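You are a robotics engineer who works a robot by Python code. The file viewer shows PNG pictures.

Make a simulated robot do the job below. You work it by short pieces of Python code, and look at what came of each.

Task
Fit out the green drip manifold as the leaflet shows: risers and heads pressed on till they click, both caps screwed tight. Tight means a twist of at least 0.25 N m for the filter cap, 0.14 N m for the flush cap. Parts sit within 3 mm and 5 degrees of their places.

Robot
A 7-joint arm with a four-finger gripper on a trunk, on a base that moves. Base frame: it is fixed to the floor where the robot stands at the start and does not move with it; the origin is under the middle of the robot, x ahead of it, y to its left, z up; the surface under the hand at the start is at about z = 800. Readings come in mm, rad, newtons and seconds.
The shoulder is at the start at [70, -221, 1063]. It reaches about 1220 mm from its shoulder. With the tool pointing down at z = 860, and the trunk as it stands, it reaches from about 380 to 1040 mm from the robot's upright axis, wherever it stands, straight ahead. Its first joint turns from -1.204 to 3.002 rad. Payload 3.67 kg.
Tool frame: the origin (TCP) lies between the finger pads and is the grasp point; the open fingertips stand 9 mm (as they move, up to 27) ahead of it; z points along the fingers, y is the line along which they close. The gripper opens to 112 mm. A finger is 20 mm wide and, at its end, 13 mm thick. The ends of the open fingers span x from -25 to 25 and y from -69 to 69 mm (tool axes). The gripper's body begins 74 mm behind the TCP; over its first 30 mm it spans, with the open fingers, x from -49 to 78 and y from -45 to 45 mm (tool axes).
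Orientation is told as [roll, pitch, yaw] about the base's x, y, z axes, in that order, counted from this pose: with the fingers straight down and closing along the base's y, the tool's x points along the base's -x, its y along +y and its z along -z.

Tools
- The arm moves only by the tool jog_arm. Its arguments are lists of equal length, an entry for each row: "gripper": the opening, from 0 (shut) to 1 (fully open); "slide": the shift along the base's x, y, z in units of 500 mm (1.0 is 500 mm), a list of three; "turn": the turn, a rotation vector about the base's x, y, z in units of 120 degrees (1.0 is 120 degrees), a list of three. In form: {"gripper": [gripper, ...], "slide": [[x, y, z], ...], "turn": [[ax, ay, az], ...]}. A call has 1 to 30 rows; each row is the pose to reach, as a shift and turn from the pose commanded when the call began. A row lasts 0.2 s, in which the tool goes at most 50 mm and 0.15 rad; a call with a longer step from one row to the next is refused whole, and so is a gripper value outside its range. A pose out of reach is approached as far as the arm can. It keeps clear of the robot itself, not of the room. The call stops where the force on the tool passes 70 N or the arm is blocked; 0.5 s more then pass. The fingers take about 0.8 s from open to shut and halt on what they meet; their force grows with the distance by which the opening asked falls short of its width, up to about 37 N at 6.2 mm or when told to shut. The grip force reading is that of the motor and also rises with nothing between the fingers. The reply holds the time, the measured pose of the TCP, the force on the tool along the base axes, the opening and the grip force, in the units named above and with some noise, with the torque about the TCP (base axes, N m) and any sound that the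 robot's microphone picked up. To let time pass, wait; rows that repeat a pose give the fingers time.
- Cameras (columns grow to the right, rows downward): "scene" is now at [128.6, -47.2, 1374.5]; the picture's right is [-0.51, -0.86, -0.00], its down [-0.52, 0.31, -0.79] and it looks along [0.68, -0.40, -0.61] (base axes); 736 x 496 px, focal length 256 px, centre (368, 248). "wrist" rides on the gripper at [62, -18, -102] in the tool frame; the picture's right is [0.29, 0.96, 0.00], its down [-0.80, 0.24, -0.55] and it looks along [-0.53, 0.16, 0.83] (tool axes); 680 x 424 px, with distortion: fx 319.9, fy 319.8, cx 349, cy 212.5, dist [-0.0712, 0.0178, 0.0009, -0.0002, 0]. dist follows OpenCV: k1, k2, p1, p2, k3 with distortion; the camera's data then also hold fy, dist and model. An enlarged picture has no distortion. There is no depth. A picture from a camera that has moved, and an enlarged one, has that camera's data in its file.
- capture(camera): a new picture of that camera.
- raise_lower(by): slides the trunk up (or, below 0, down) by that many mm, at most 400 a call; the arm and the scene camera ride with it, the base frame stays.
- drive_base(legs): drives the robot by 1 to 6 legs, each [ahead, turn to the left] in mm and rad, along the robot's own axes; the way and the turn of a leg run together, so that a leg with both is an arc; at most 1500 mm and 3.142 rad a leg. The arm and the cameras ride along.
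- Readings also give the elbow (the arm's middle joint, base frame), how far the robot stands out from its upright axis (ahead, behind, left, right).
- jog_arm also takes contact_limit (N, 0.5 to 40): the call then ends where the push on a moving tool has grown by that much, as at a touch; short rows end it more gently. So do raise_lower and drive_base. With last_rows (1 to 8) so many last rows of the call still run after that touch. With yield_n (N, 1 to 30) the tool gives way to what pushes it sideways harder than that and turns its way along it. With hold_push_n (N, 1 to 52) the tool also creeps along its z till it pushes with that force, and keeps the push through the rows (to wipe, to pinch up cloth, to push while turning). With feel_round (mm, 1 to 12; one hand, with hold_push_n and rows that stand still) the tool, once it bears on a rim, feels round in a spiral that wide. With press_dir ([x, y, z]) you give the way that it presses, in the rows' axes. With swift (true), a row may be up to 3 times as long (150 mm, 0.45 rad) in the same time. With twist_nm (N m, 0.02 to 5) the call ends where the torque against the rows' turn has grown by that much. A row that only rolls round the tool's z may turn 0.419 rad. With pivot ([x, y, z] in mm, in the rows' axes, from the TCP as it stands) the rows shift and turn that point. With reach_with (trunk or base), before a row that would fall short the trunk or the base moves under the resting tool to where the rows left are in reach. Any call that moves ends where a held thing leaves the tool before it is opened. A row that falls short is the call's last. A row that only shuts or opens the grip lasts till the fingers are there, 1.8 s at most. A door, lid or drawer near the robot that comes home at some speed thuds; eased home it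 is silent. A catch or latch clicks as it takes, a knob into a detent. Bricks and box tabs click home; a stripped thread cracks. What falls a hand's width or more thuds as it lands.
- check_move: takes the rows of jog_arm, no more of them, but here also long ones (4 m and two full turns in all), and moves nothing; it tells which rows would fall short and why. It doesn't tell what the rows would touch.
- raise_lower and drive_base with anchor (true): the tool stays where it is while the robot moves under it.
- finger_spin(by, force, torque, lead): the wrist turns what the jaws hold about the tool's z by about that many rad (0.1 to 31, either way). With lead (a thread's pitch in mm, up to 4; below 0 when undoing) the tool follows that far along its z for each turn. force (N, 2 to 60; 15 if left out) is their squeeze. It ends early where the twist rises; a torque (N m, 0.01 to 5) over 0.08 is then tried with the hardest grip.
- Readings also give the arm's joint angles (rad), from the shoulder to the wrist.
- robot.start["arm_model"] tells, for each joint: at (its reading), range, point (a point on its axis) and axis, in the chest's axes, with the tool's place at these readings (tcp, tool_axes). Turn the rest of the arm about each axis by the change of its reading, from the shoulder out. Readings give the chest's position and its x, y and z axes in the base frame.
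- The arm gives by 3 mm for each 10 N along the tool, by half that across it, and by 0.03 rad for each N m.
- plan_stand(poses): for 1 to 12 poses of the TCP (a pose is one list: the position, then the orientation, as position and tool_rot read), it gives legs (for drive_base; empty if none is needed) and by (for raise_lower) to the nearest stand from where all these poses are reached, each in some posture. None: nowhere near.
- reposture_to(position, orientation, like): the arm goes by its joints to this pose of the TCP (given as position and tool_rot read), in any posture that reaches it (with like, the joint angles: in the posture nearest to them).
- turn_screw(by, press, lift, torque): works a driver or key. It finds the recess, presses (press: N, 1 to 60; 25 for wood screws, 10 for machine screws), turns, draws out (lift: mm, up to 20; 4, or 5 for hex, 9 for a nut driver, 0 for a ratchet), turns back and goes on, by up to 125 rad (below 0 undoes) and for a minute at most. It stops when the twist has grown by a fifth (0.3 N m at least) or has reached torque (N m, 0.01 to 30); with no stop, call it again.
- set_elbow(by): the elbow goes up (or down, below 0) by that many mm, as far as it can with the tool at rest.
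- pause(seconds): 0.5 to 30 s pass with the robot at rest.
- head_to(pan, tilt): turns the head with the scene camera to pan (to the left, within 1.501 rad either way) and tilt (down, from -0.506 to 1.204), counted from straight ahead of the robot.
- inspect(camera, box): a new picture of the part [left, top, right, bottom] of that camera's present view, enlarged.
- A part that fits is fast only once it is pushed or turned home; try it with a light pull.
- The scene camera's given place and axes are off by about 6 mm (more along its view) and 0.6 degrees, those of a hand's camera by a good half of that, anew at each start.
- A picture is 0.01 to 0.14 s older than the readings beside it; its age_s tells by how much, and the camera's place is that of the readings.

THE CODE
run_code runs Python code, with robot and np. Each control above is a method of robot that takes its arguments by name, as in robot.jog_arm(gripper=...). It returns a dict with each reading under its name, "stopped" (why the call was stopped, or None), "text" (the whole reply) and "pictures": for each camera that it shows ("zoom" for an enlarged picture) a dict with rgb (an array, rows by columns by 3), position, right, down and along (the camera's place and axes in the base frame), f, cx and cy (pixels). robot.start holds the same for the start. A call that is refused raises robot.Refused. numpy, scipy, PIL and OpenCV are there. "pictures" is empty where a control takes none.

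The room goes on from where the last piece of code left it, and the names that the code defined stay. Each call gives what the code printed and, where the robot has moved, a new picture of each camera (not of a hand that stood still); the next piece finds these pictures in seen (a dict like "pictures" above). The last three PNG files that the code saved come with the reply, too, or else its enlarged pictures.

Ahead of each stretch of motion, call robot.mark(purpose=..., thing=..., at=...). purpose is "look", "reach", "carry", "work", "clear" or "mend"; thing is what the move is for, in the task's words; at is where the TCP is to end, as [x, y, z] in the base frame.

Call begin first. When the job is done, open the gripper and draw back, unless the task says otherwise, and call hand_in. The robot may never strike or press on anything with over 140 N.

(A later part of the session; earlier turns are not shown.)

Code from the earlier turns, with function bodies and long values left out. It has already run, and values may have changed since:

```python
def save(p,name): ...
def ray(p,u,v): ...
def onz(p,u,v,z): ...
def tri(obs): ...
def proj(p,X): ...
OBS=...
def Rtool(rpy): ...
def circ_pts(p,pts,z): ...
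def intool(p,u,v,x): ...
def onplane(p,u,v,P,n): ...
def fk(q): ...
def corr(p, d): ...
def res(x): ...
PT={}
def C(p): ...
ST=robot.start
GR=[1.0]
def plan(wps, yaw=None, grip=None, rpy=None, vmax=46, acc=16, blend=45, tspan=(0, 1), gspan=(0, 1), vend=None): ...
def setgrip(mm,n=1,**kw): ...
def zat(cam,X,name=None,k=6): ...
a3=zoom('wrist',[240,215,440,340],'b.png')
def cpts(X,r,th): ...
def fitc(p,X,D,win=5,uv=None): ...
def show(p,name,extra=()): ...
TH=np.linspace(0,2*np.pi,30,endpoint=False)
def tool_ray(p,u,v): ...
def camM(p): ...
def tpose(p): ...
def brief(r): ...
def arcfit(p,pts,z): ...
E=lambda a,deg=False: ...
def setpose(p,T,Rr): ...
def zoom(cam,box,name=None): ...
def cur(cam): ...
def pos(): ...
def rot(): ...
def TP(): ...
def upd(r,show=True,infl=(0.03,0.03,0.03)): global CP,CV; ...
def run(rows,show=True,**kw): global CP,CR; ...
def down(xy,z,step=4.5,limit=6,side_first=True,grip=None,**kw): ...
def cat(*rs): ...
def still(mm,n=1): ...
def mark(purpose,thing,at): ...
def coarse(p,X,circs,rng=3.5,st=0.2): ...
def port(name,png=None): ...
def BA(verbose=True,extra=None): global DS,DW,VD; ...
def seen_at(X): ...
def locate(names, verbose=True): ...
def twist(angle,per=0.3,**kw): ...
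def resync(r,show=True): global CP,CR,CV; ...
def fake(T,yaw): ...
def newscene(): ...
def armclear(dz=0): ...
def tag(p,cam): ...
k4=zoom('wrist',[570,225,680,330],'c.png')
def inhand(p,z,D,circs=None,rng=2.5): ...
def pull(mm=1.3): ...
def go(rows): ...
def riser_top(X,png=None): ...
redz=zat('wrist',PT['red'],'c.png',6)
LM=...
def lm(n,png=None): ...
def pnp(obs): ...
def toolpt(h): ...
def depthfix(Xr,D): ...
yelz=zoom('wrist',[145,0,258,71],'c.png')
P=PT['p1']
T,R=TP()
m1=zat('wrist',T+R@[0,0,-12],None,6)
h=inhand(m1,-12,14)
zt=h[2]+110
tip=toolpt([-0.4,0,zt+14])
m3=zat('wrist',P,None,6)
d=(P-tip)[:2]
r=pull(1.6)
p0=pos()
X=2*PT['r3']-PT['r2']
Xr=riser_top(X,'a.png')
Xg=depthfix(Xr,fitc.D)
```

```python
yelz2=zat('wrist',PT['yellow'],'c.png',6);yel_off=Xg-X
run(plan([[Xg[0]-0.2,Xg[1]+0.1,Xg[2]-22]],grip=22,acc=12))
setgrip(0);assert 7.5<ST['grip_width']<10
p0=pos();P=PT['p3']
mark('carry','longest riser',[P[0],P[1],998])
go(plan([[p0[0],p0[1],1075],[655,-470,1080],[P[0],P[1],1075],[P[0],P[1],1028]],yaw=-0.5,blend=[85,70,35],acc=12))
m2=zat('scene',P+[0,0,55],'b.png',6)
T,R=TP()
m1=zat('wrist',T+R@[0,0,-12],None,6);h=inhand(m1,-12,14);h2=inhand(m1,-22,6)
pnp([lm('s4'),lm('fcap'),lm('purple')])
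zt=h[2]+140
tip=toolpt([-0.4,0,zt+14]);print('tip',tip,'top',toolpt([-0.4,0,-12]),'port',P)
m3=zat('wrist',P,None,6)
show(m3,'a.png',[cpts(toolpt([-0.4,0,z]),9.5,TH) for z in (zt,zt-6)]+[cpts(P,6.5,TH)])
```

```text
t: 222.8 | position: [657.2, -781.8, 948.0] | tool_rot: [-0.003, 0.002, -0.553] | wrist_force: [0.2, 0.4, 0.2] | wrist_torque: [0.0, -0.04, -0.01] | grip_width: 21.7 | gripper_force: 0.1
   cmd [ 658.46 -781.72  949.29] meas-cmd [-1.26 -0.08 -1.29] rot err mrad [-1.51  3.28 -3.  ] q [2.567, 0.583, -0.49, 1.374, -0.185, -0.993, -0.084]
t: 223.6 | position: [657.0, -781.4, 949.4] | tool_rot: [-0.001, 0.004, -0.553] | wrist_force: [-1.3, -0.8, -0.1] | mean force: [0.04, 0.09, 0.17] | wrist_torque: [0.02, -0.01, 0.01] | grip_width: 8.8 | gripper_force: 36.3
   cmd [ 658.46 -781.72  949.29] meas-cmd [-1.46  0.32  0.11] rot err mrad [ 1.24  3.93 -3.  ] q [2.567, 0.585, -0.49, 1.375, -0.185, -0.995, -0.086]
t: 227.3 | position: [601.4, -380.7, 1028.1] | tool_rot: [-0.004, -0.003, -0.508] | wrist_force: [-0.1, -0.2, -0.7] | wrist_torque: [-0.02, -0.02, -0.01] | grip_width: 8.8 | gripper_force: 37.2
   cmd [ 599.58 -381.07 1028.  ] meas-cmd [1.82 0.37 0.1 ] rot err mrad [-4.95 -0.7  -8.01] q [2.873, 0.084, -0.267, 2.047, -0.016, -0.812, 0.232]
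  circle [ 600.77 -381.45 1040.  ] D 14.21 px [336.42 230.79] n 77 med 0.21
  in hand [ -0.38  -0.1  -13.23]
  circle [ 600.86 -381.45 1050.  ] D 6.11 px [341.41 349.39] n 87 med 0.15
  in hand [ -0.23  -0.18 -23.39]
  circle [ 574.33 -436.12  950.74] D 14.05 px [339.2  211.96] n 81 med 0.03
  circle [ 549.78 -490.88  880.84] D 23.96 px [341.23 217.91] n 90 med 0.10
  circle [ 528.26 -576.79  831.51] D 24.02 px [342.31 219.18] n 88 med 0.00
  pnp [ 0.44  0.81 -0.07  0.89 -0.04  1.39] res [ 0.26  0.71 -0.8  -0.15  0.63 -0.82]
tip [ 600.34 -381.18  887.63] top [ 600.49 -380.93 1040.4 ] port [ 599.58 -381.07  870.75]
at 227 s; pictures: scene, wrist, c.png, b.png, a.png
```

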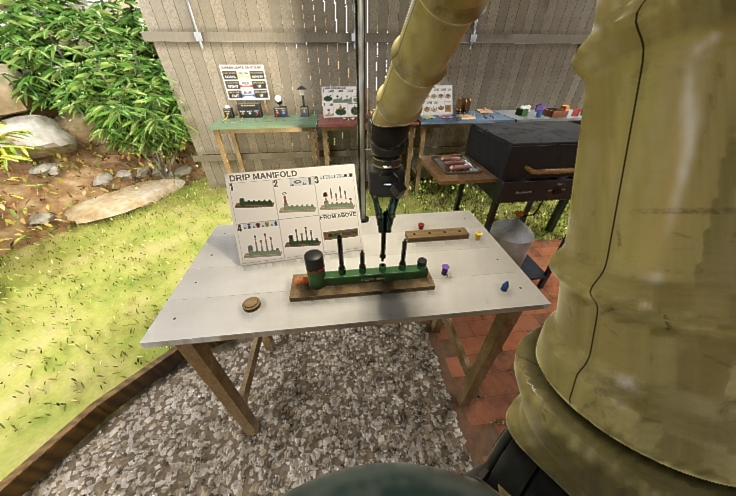

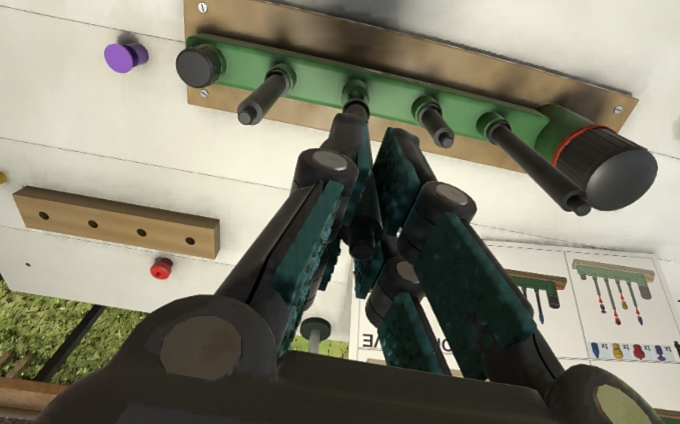

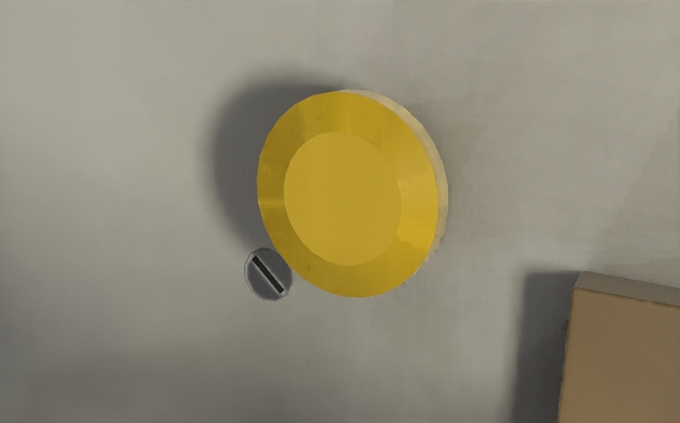

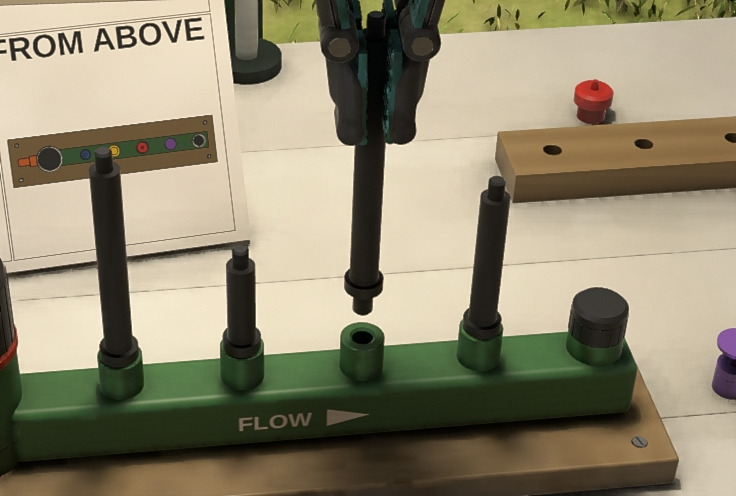

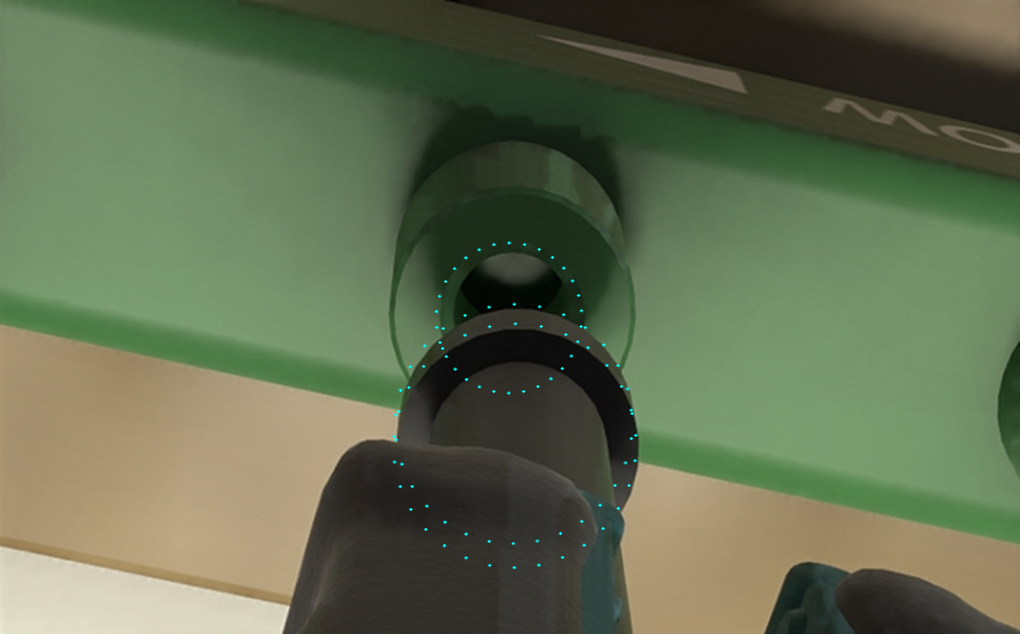

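```python
d=(P-tip)[:2]+[-0.3,0]
redz2=zat('wrist',PT['red'],None,6)
mark('work','longest riser',[P[0],P[1],998])
r=down(pos()[:2]+d,993,step=4,limit=6,side_first=False)
assert 'snap' in r['text']
r=pull(1.6);assert r['mean force'][2]<-2.5
m2=zat('scene',P+[0,0,55],'c.png',5)
OBS['yellow']=[fitc(a3,PT['yellow'],15,3,(214,137)),OBS['yellow'][2],fitc(yelz,PT['yellow'],15,4,(307,74)),fitc(yelz2,PT['yellow'],15,4,(342,198))]
OBS['red']+=[(redz,328.5,229.5),(k4,556,314)]
for k in ('s2','s4','fcap'): OBS.pop(k,None)
BA(False);print(PT['yellow'],PT['red'],PT['blue'],PT['purple'])
Y=PT['yellow'];Rd=PT['red']
a3['ov']=[];show(a3,'a.png',[cpts(Y-[0,0,z],r,TH) for z,r in ((0,7.5),(4,12),(13,12),(28,9))])
show(k4,'b.png',[cpts(Rd-[0,0,z],r,TH) for z,r in ((0,2),(6,11),(8,13),(16,13),(29,9))])
```

```text
t: 229.7 | position: [599.0, -380.3, 997.6] | tool_rot: [-0.004, -0.003, -0.508] | wrist_force: [1.6, -0.9, -0.6] | wrist_torque: [0.04, -0.01, 0.0] | grip_width: 8.8 | gripper_force: 36.3 | heard: snap | stopped in row 9: the force on the tool changed by as much as was asked; the commanded pose now lies on the row's line, as far along as the tool got
   cmd [ 598.51 -380.97  997.6 ] meas-cmd [ 0.49  0.67 -0.  ] rot err mrad [-4.95 -0.7  -8.01] q [2.836, 0.093, -0.265, 2.072, -0.014, -0.749, 0.232]
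t: 230.3 | position: [598.9, -380.4, 997.6] | tool_rot: [-0.002, -0.003, -0.508] | wrist_force: [1.8, -0.3, -8.0] | mean force: [2.07, -0.47, -6.59] | wrist_torque: [0.02, -0.05, 0.01] | grip_width: 8.8 | gripper_force: 37.0
   cmd [ 598.51 -380.97  999.2 ] meas-cmd [ 0.39  0.57 -1.6 ] rot err mrad [-3.2  -1.66 -8.  ] q [2.836, 0.093, -0.265, 2.073, -0.014, -0.749, 0.23]
  circle [ 606.3  -826.52  828.02] D 16.16 px [214.07 137.15] n 71 med 0.15
  circle [ 604.74 -825.54  828.02] D 14.71 px [310.34  74.56] n 49 med 0.39
  circle [ 604.19 -825.89  828.02] D 16.20 px [342.66 200.03] n 90 med 0.01
DW [-3.12 -1.53  5.64] [ 0.02 -0.23 -0.21] DS [ 0.5  -0.56  2.76] [ 0.16 -0.1  -0.08] [56.04  8.59  9.89] cost 41.100259993291544
[ 604.86 -825.35  830.85] [ 773.9  -687.11  828.08] [ 382.07 -679.83  836.88] [ 527.89 -576.14  831.88]
at 230 s; pictures: scene, wrist, c.png, a.png, b.png
```

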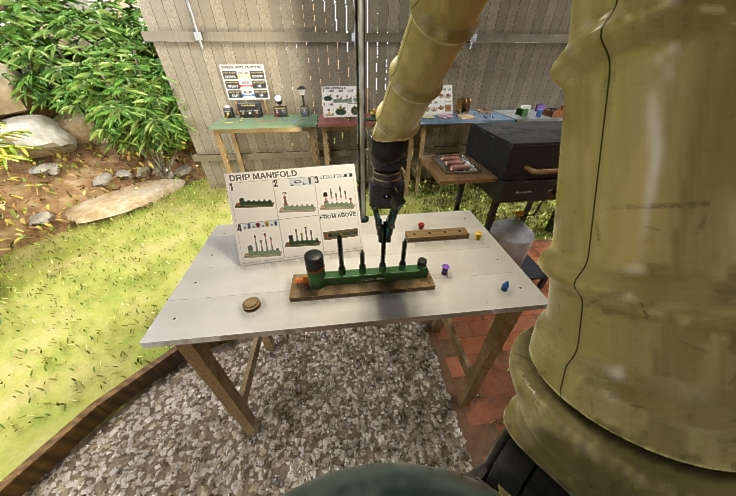

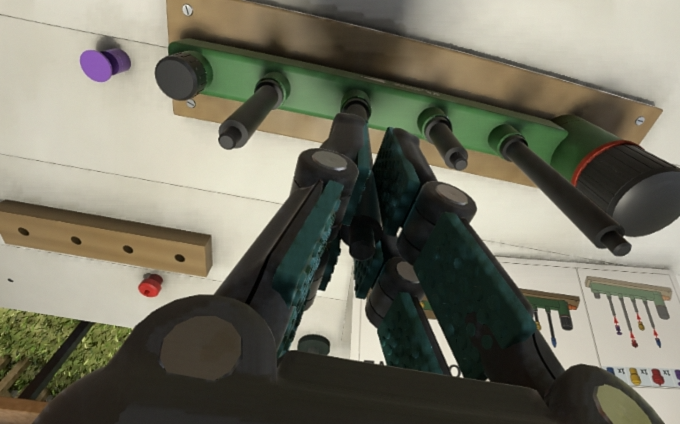

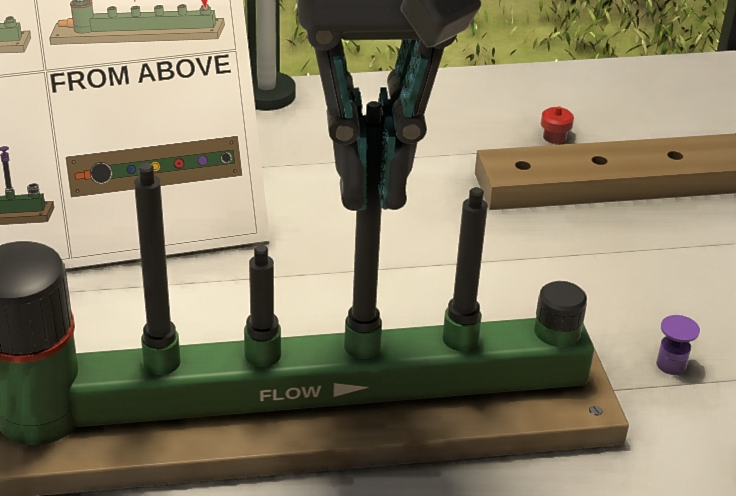

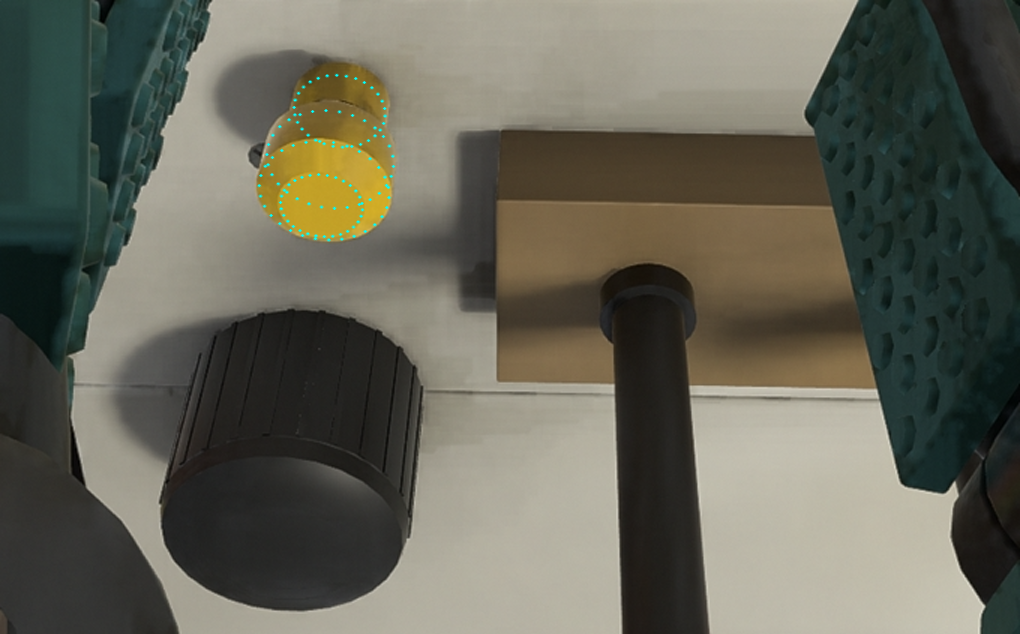

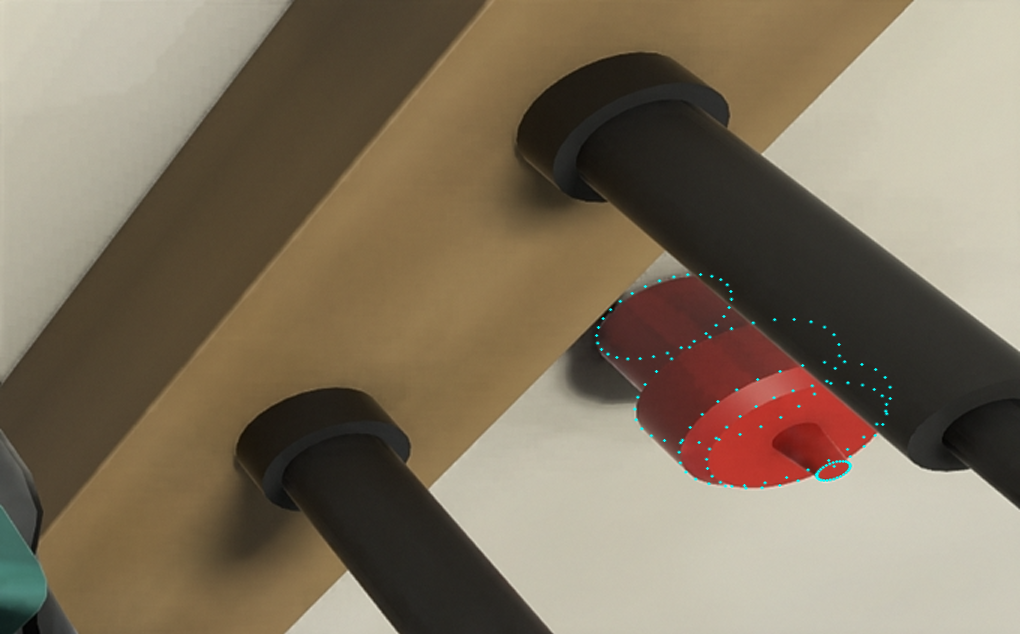

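```python
mark('clear','longest riser',pos());setgrip(35)
p0=pos();X=PT['yellow'].copy()
mark('reach','yellow head',[X[0],X[1],838])
go(plan([[p0[0],p0[1],1100],[X[0],X[1],1030],[X[0],X[1],875]],yaw=0.75,blend=[45,110],tspan=(0.2,0.85)))
n1=zat('wrist',X,None,4);fitc(n1,coarse(n1,X,[(16,0),(24,-4)],4),16,4);Xy=fitc.X.copy();Dy=fitc.D
show(n1,'a.png',[cpts(Xy-[0,0,z],r,TH) for z,r in ((4,12),(16,12),(32,9))])
```

```text
t: 231.8 | position: [597.6, -380.2, 997.5] | tool_rot: [-0.002, -0.003, -0.508] | wrist_force: [-0.2, 0.0, 0.0] | mean force: [0.9, -0.13, -0.22] | wrist_torque: [0.02, 0.0, 0.02] | grip_width: 34.8 | gripper_force: 0.0
   cmd [ 598.51 -380.97  999.2 ] meas-cmd [-0.91  0.77 -1.7 ] rot err mrad [-3.2  -1.66 -8.  ] q [2.836, 0.094, -0.265, 2.073, -0.014, -0.747, 0.23]
t: 236.2 | position: [605.1, -821.8, 875.6] | tool_rot: [-0.004, 0.003, 0.741] | wrist_force: [-0.7, -0.2, -0.3] | wrist_torque: [0.03, 0.02, 0.0] | grip_width: 34.8 | gripper_force: 0.0
   cmd [ 604.86 -825.35  875.  ] meas-cmd [0.24 3.55 0.6 ] rot err mrad [-4.97 -0.51 -8.99] q [2.714, 0.89, -0.349, 1.433, -0.682, -0.988, -1.138]
  circle [ 603.89 -827.47  830.85] D 15.90 px [338.71 195.51] n 90 med 0.02
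at 236 s; pictures: scene, wrist, a.png
```

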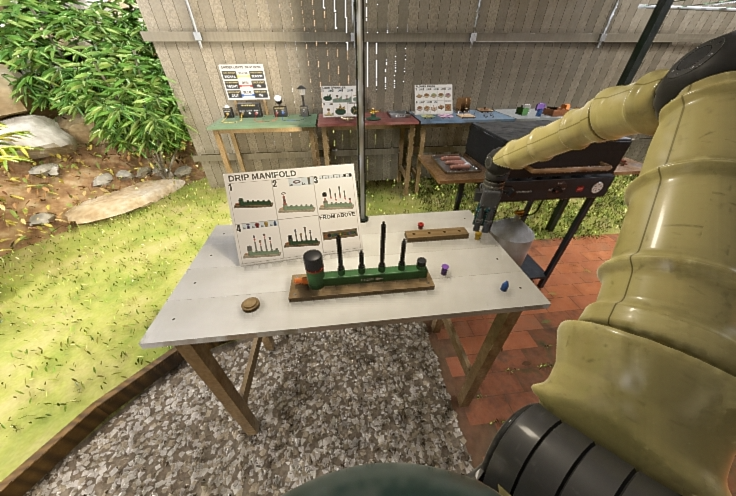

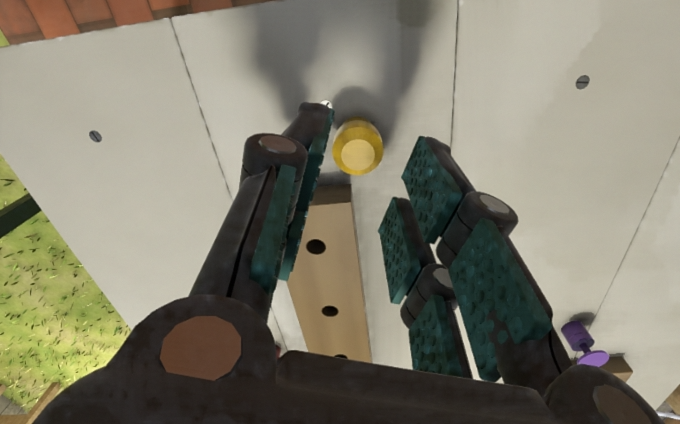

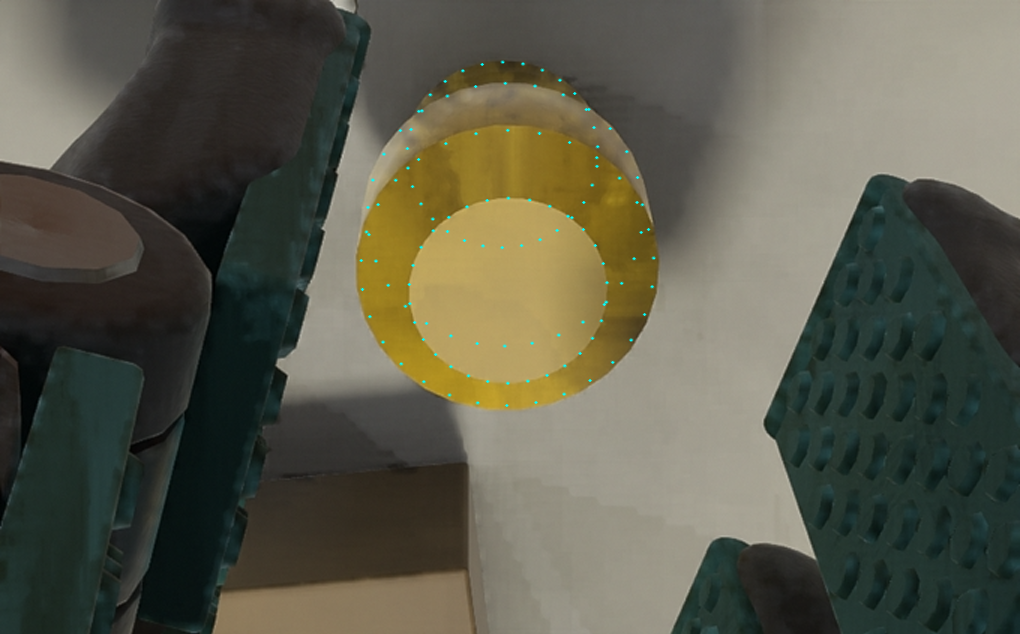

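```python
run(plan([[Xy[0]-0.2,Xy[1]-0.1,837.5]],acc=10))
setgrip(16.5);assert 20<ST['grip_width']<24.5
p0=pos();P=PT['p2']
for n,pn,L in (('s2','p2',50),('s4','p4',80),('s1','p1',110),('s3','p3',140)): PT[n]=PT[pn]+[0,0,L]
PT['fcap']=PT['flush']+[0,0,10]
mark('carry','yellow head',[P[0],P[1],960])
go(plan([[p0[0],p0[1],1020],[650,-480,1095],[P[0],P[1],1100],[P[0],P[1],995]],yaw=-0.42,blend=[110,90,35],acc=13,tspan=(0.1,0.75)))
m2=zat('scene',P+[0,0,95],'b.png',6)
T,R=TP()
m1=zat('wrist',T+R@[0,0,15],None,4);h=inhand(m1,7,16,[(16,0),(25,-4)])
pnp([lm('s1'),lm('s2'),lm('boss')] if False else [lm('s1'),lm('s4')])
show(m1,'a.png',[cpts(toolpt(h+[0,0,z]),r,TH) for z,r in ((16,12.5),(32,9))]+[cpts(PT['s2'],7,TH),cpts(PT['p2']+[0,0,6],9.5,TH)])
```

```text
t: 238.0 | position: [603.8, -824.5, 839.6] | tool_rot: [-0.004, 0.001, 0.741] | wrist_force: [0.0, -1.0, -0.3] | wrist_torque: [0.03, 0.06, -0.01] | grip_width: 34.8 | gripper_force: 0.1
   cmd [ 603.69 -827.57  837.5 ] meas-cmd [0.11 3.07 2.1 ] rot err mrad [-3.62 -1.98 -9.  ] q [2.667, 0.906, -0.34, 1.438, -0.688, -0.937, -1.133]
t: 238.8 | position: [604.9, -826.6, 838.1] | tool_rot: [0.001, 0.003, 0.74] | wrist_force: [0.6, 1.6, 5.0] | mean force: [0.26, 0.53, 1.08] | wrist_torque: [0.09, 0.05, 0.02] | grip_width: 22.6 | gripper_force: 31.7
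   cmd [ 603.69 -827.57  837.5 ] meas-cmd [1.21 0.97 0.6 ] rot err mrad [ -1.3    2.88 -10.  ] q [2.651, 0.92, -0.328, 1.415, -0.684, -0.949, -1.147]
t: 243.8 | position: [625.3, -326.0, 996.4] | tool_rot: [0.0, -0.002, -0.426] | wrist_force: [0.0, -0.1, 0.0] | wrist_torque: [0.01, 0.01, 0.01] | grip_width: 23.0 | gripper_force: 31.5
   cmd [ 624.35 -326.63  995.  ] meas-cmd [0.95 0.63 1.4 ] rot err mrad [-0.82 -1.82 -6.  ] q [2.803, 0.058, -0.166, 2.042, 0.0, -0.756, 0.241]
  circle [ 625.24 -327.2   988.  ] D 15.92 px [334.42 264.4 ] n 89 med 0.20
  in hand [-1.36 -0.04  7.54]
  circle [ 647.7  -272.52  981.  ] D 13.87 px [326.69 193.82] n 64 med 0.36
  circle [ 573.71 -436.43  950.97] D 13.99 px [332.69 202.63] n 81 med 0.10
  pnp [ 0.52  0.94  0.31 -0.29  0.17  0.69] res [-0.04  0.2   0.09 -0.13]
at 244 s; pictures: scene, wrist, b.png, a.png
```

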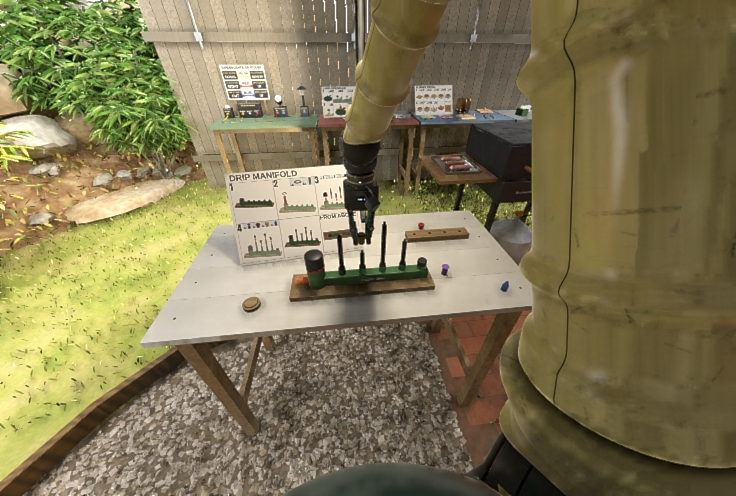

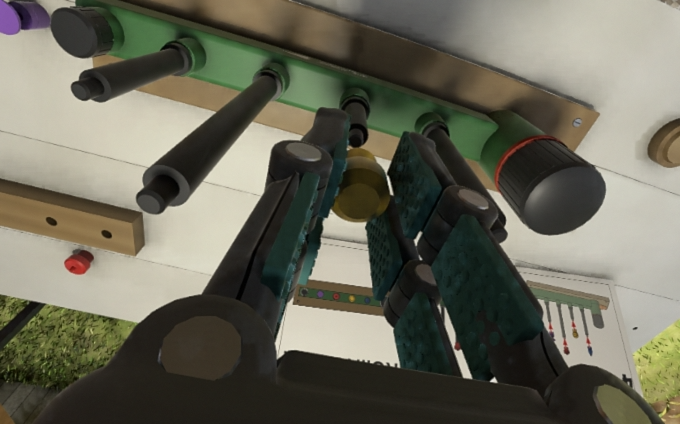

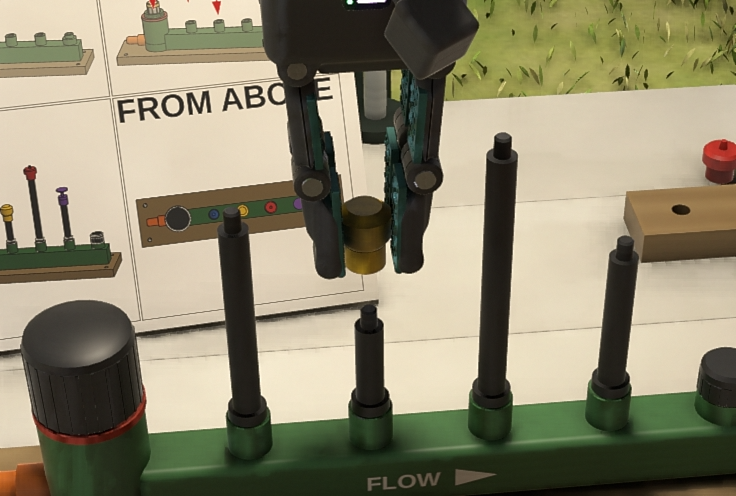

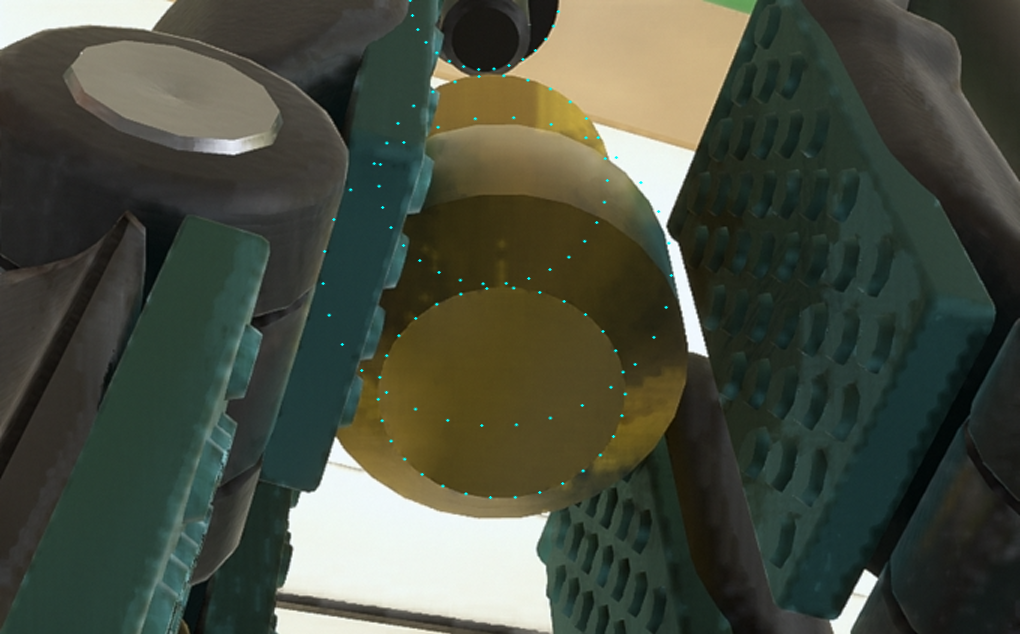

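```python
def tipseen(X,png=None):
    p=zat('wrist',X,None,6);Xc=coarse(p,X,[(6,0),(8,-1.5),(14,-10)],2.5,0.15);fitc(p,Xc,6,2.5)
    if png: show(p,png)
    return fitc.X.copy()
Xt=tipseen(P+[0,0,60],'a.png');print(Xt-P)
bot=toolpt(h+[0,0,32]);d=(Xt-bot)[:2];print('bottom',bot,'d',d);assert np.linalg.norm(d)<3.5
zs=pos()[2]-(bot[2]-(P[2]+50));print('seat',zs)
mark('work','yellow head',[P[0],P[1],zs])
r=down(pos()[:2]+d,zs-4,step=4,limit=6,side_first=False)
m2=zat('scene',P+[0,0,65],'b.png',8)
```

```text
circle [ 624.49 -326.77  930.98] D 5.99 px [336.59 214.34] n 90 med 0.01
[ 0.14 -0.15 60.  ]
bottom [ 626.73 -326.79  955.76] d [-2.24  0.02]
seat 960.2148486445092
t: 246.3 | position: [622.7, -325.6, 965.8] | tool_rot: [0.001, 0.0, -0.427] | wrist_force: [-0.3, 2.4, -1.7] | wrist_torque: [0.02, -0.01, 0.02] | grip_width: 23.0 | gripper_force: 31.7 | stopped in row 10: the force on the tool changed by as much as was asked; the commanded pose now lies on the row's line, as far along as the tool got
   cmd [ 622.11 -326.61  965.8 ] meas-cmd [0.59 1.01 0.  ] rot err mrad [ 0.91 -0.41 -7.  ] q [2.766, 0.068, -0.166, 2.068, 0.002, -0.691, 0.237]
at 246 s; pictures: scene, wrist, a.png, b.png
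```

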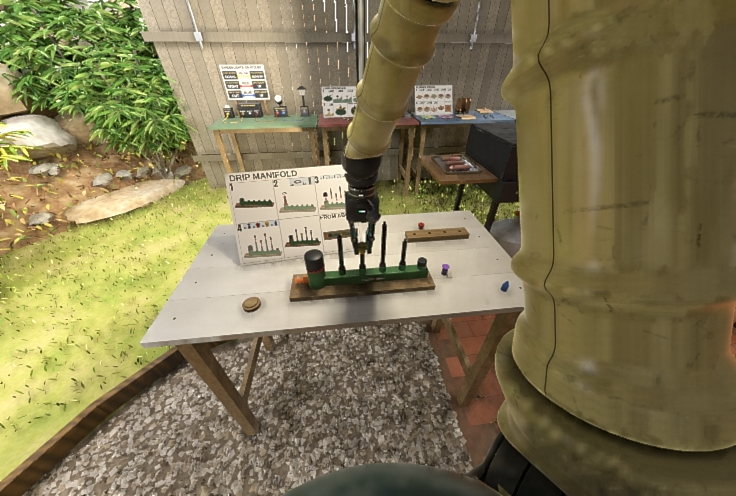

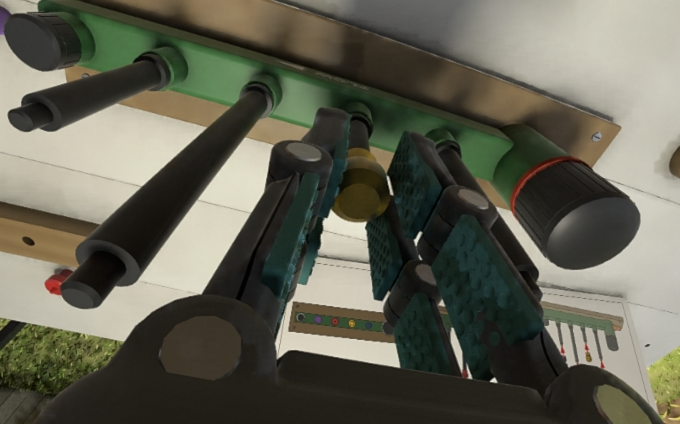

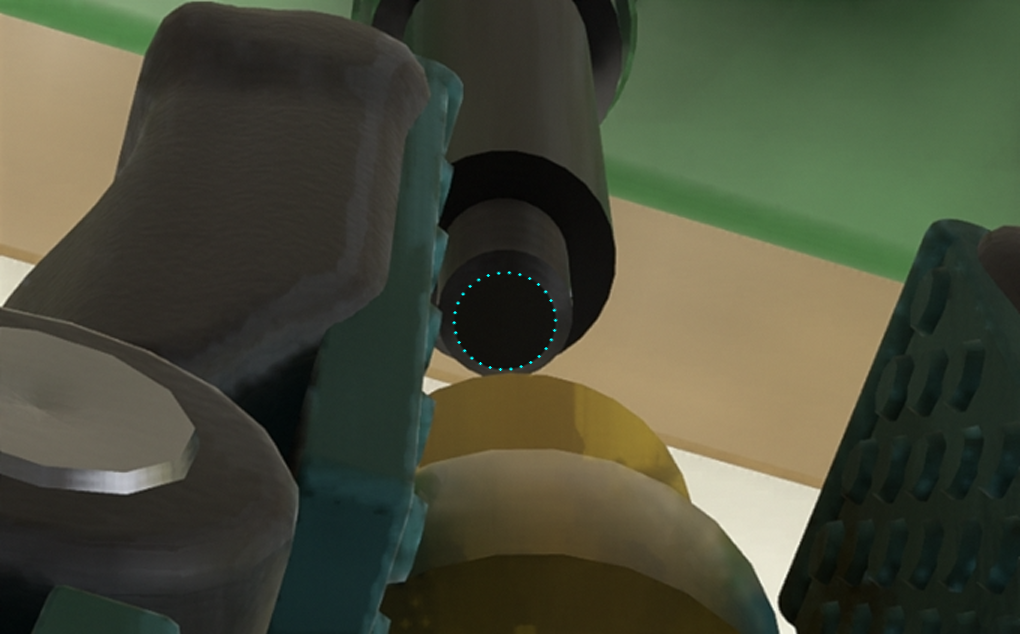

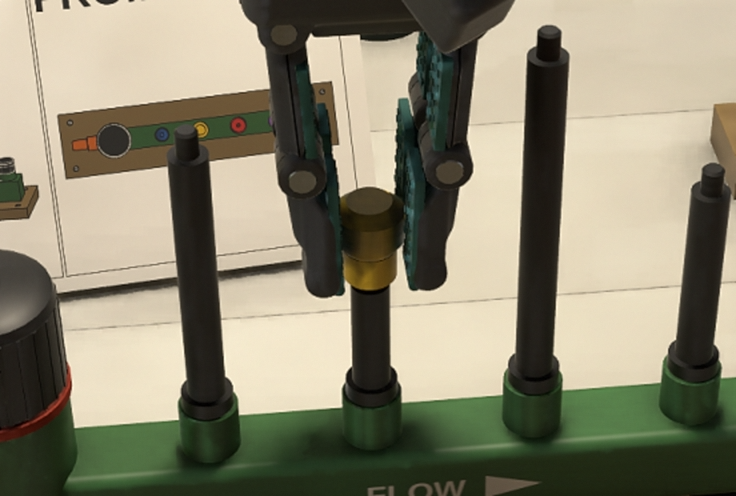

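```python
r=down(pos()[:2],zs-6,step=2,limit=22,side_first=False)
m2=zat('scene',P+[0,0,65],'b.png',8)
```

```text
t: 247.8 | position: [621.9, -326.5, 961.1] | tool_rot: [0.007, -0.006, -0.427] | wrist_force: [1.0, 3.5, 18.2] | wrist_torque: [0.1, -0.02, 0.03] | grip_width: 22.8 | gripper_force: 31.3 | heard: snap
   cmd [ 622.11 -326.61  954.21] meas-cmd [-0.21  0.11  6.89] rot err mrad [ 3.92 -8.35 -6.98] q [2.759, 0.072, -0.166, 2.07, 0.002, -0.675, 0.236]
at 248 s; pictures: scene, wrist, b.png
```

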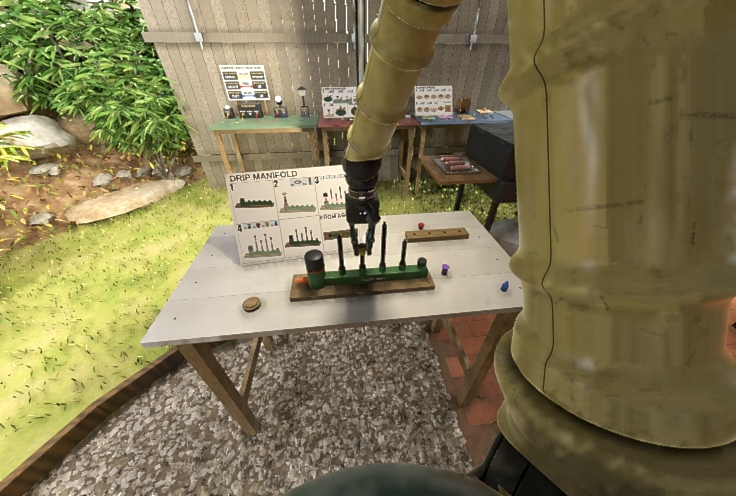

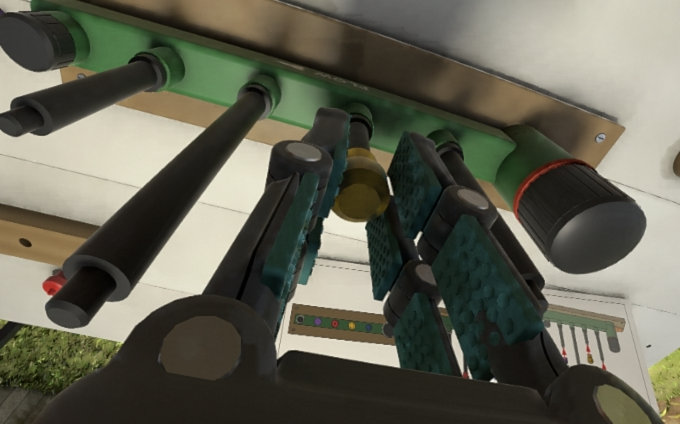

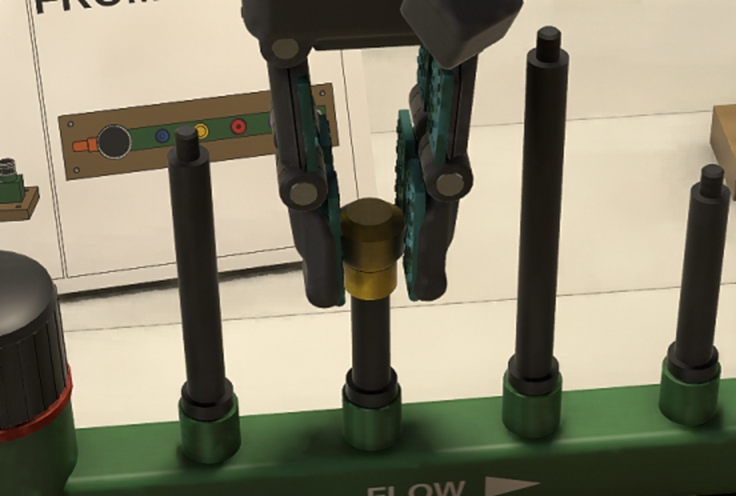

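```python
def pull2(extra=1.0):
    dz=max(0,ST['position'][2]-pos()[2])+extra
    return run(dict(gripper=[GR[0]]*4,slide=[[0,0,f*dz/500] for f in (0.6,1,1,1)],turn=[[0,0,0]]*4))
r=pull2(1.0);print(r['mean force']);assert r['mean force'][2]<-2
mark('clear','yellow head',pos());setgrip(33)
p0=pos();X=PT['purple'].copy()
mark('reach','purple head',[X[0],X[1],838])
go(plan([[p0[0],p0[1],1100],[X[0],X[1],1090],[X[0],X[1],876]],yaw=-0.6,blend=[35,80],tspan=(0.3,0.8),grip=36,gspan=(0.3,1)))
n1=zat('wrist',X,None,4);fitc(n1,coarse(n1,X,[(24,0)],4),24,4);Xy=fitc.X.copy();Dy=fitc.D
show(n1,'a.png',[cpts(Xy-[0,0,z],r,TH) for z,r in ((33,9),)])
m2=zat('scene',P+[0,0,65],'b.png',8)
```

```text
t: 248.7 | position: [622.0, -326.5, 961.1] | tool_rot: [0.005, -0.005, -0.426] | wrist_force: [2.2, 2.6, -2.6] | mean force: [1.96, 2.63, -2.85] | wrist_torque: [0.08, -0.09, 0.0] | grip_width: 22.8 | gripper_force: 30.9
   cmd [ 622.11 -326.61  962.1 ] meas-cmd [-0.11  0.11 -1.  ] rot err mrad [ 2.51 -6.61 -5.99] q [2.761, 0.072, -0.166, 2.072, 0.002, -0.677, 0.236]
[1.96, 2.63, -2.85]
t: 250.2 | position: [622.2, -326.9, 960.9] | tool_rot: [0.006, -0.004, -0.426] | wrist_force: [-0.1, 0.1, -0.4] | mean force: [0.07, 0.6, -0.18] | wrist_torque: [0.05, -0.01, -0.02] | grip_width: 33.3 | gripper_force: 0.0
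   cmd [ 622.11 -326.61  962.1 ] meas-cmd [ 0.09 -0.29 -1.2 ] rot err mrad [ 3.83 -6.11 -5.99] q [2.759, 0.073, -0.166, 2.07, 0.002, -0.679, 0.236]
t: 253.8 | position: [527.3, -577.7, 874.7] | tool_rot: [-0.001, -0.003, -0.604] | wrist_force: [-0.4, 0.3, 0.2] | wrist_torque: [0.0, -0.04, 0.05] | grip_width: 36.4 | gripper_force: 0.1
   cmd [ 527.89 -576.14  876.  ] meas-cmd [-0.59 -1.56 -1.3 ] rot err mrad [-2.52 -1.91 -4.  ] q [2.653, 0.264, -0.613, 2.054, 0.155, -0.545, -0.194]
  circle [ 527.84 -574.04  831.88] D 24.13 px [356.59 210.56] n 90 med 0.07
at 254 s; pictures: scene, wrist, a.png, b.png
```

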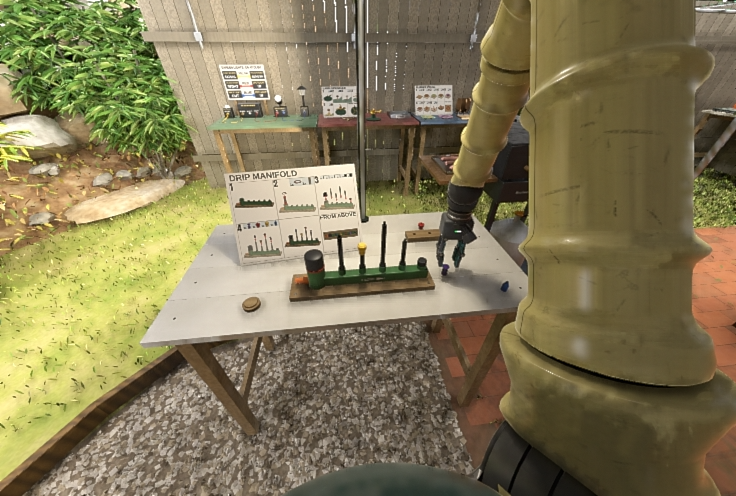

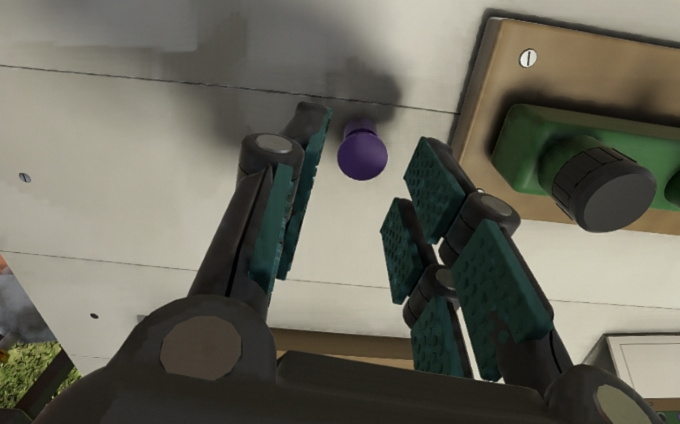

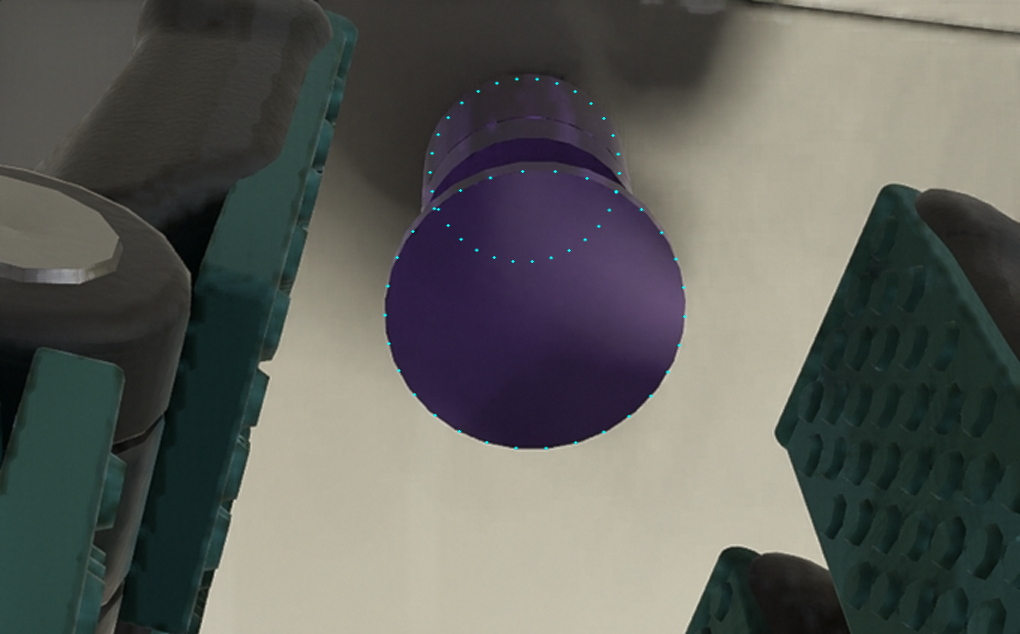

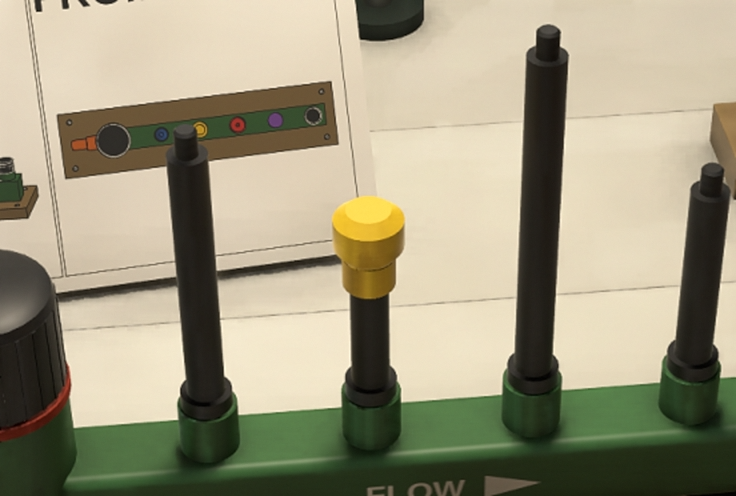

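```python
run(plan([[Xy[0]-0.5,Xy[1]+0.1,840]],acc=10,grip=31))
T,R=TP();m1=zat('wrist',T+R@[0,0,12],None,4);h=inhand(m1,7.5,24)
d=R@np.array([h[0]+0.35,h[1],0]);d[2]=0;print(d);assert np.linalg.norm(d)<2.5
if np.linalg.norm(d)<0.3: setgrip(15.5)
else: run(dict(gripper=[GR[0],15.5/112],slide=[(d/500).tolist()]*2,turn=[[0,0,0]]*2))
T,R=TP();m1=zat('wrist',T+R@[0,0,15],None,4);h=inhand(m1,7.5,24)
show(m1,'a.png',[cpts(toolpt(h+[0,0,z]),r,TH) for z,r in ((33,9.5),)])
m2=zat('scene',X,'b.png',8)
```

```text
t: 254.9 | position: [529.0, -574.0, 839.5] | tool_rot: [-0.001, -0.001, -0.604] | wrist_force: [0.4, -0.3, 0.1] | wrist_torque: [0.02, 0.0, 0.0] | grip_width: 31.7 | gripper_force: 0.0
   cmd [ 527.34 -573.94  840.  ] meas-cmd [ 1.66 -0.06 -0.5 ] rot err mrad [-1.39 -0.26 -4.  ] q [2.604, 0.297, -0.588, 2.061, 0.161, -0.48, -0.194]
  circle [ 526.45 -574.87  832.5 ] D 23.95 px [327.3  232.33] n 88 med 0.16
  in hand [ 0.08 -1.22  7.73]
[-1.04 -0.77  0.  ]
t: 256.0 | position: [527.4, -574.4, 839.0] | tool_rot: [0.001, -0.001, -0.604] | wrist_force: [0.0, 0.3, 0.2] | wrist_torque: [0.0, 0.0, 0.04] | grip_width: 20.8 | gripper_force: 21.3
   cmd [ 526.29 -574.71  840.  ] meas-cmd [ 1.11  0.31 -1.  ] rot err mrad [ 0.26 -1.39 -4.  ] q [2.604, 0.297, -0.588, 2.061, 0.159, -0.482, -0.194]
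  circle [ 526.93 -575.04  832.5 ] D 24.11 px [337.68 259.48] n 74 med 0.19
  in hand [-0.43 -0.02  7.02]
at 256 s; pictures: scene, wrist, a.png, b.png
```

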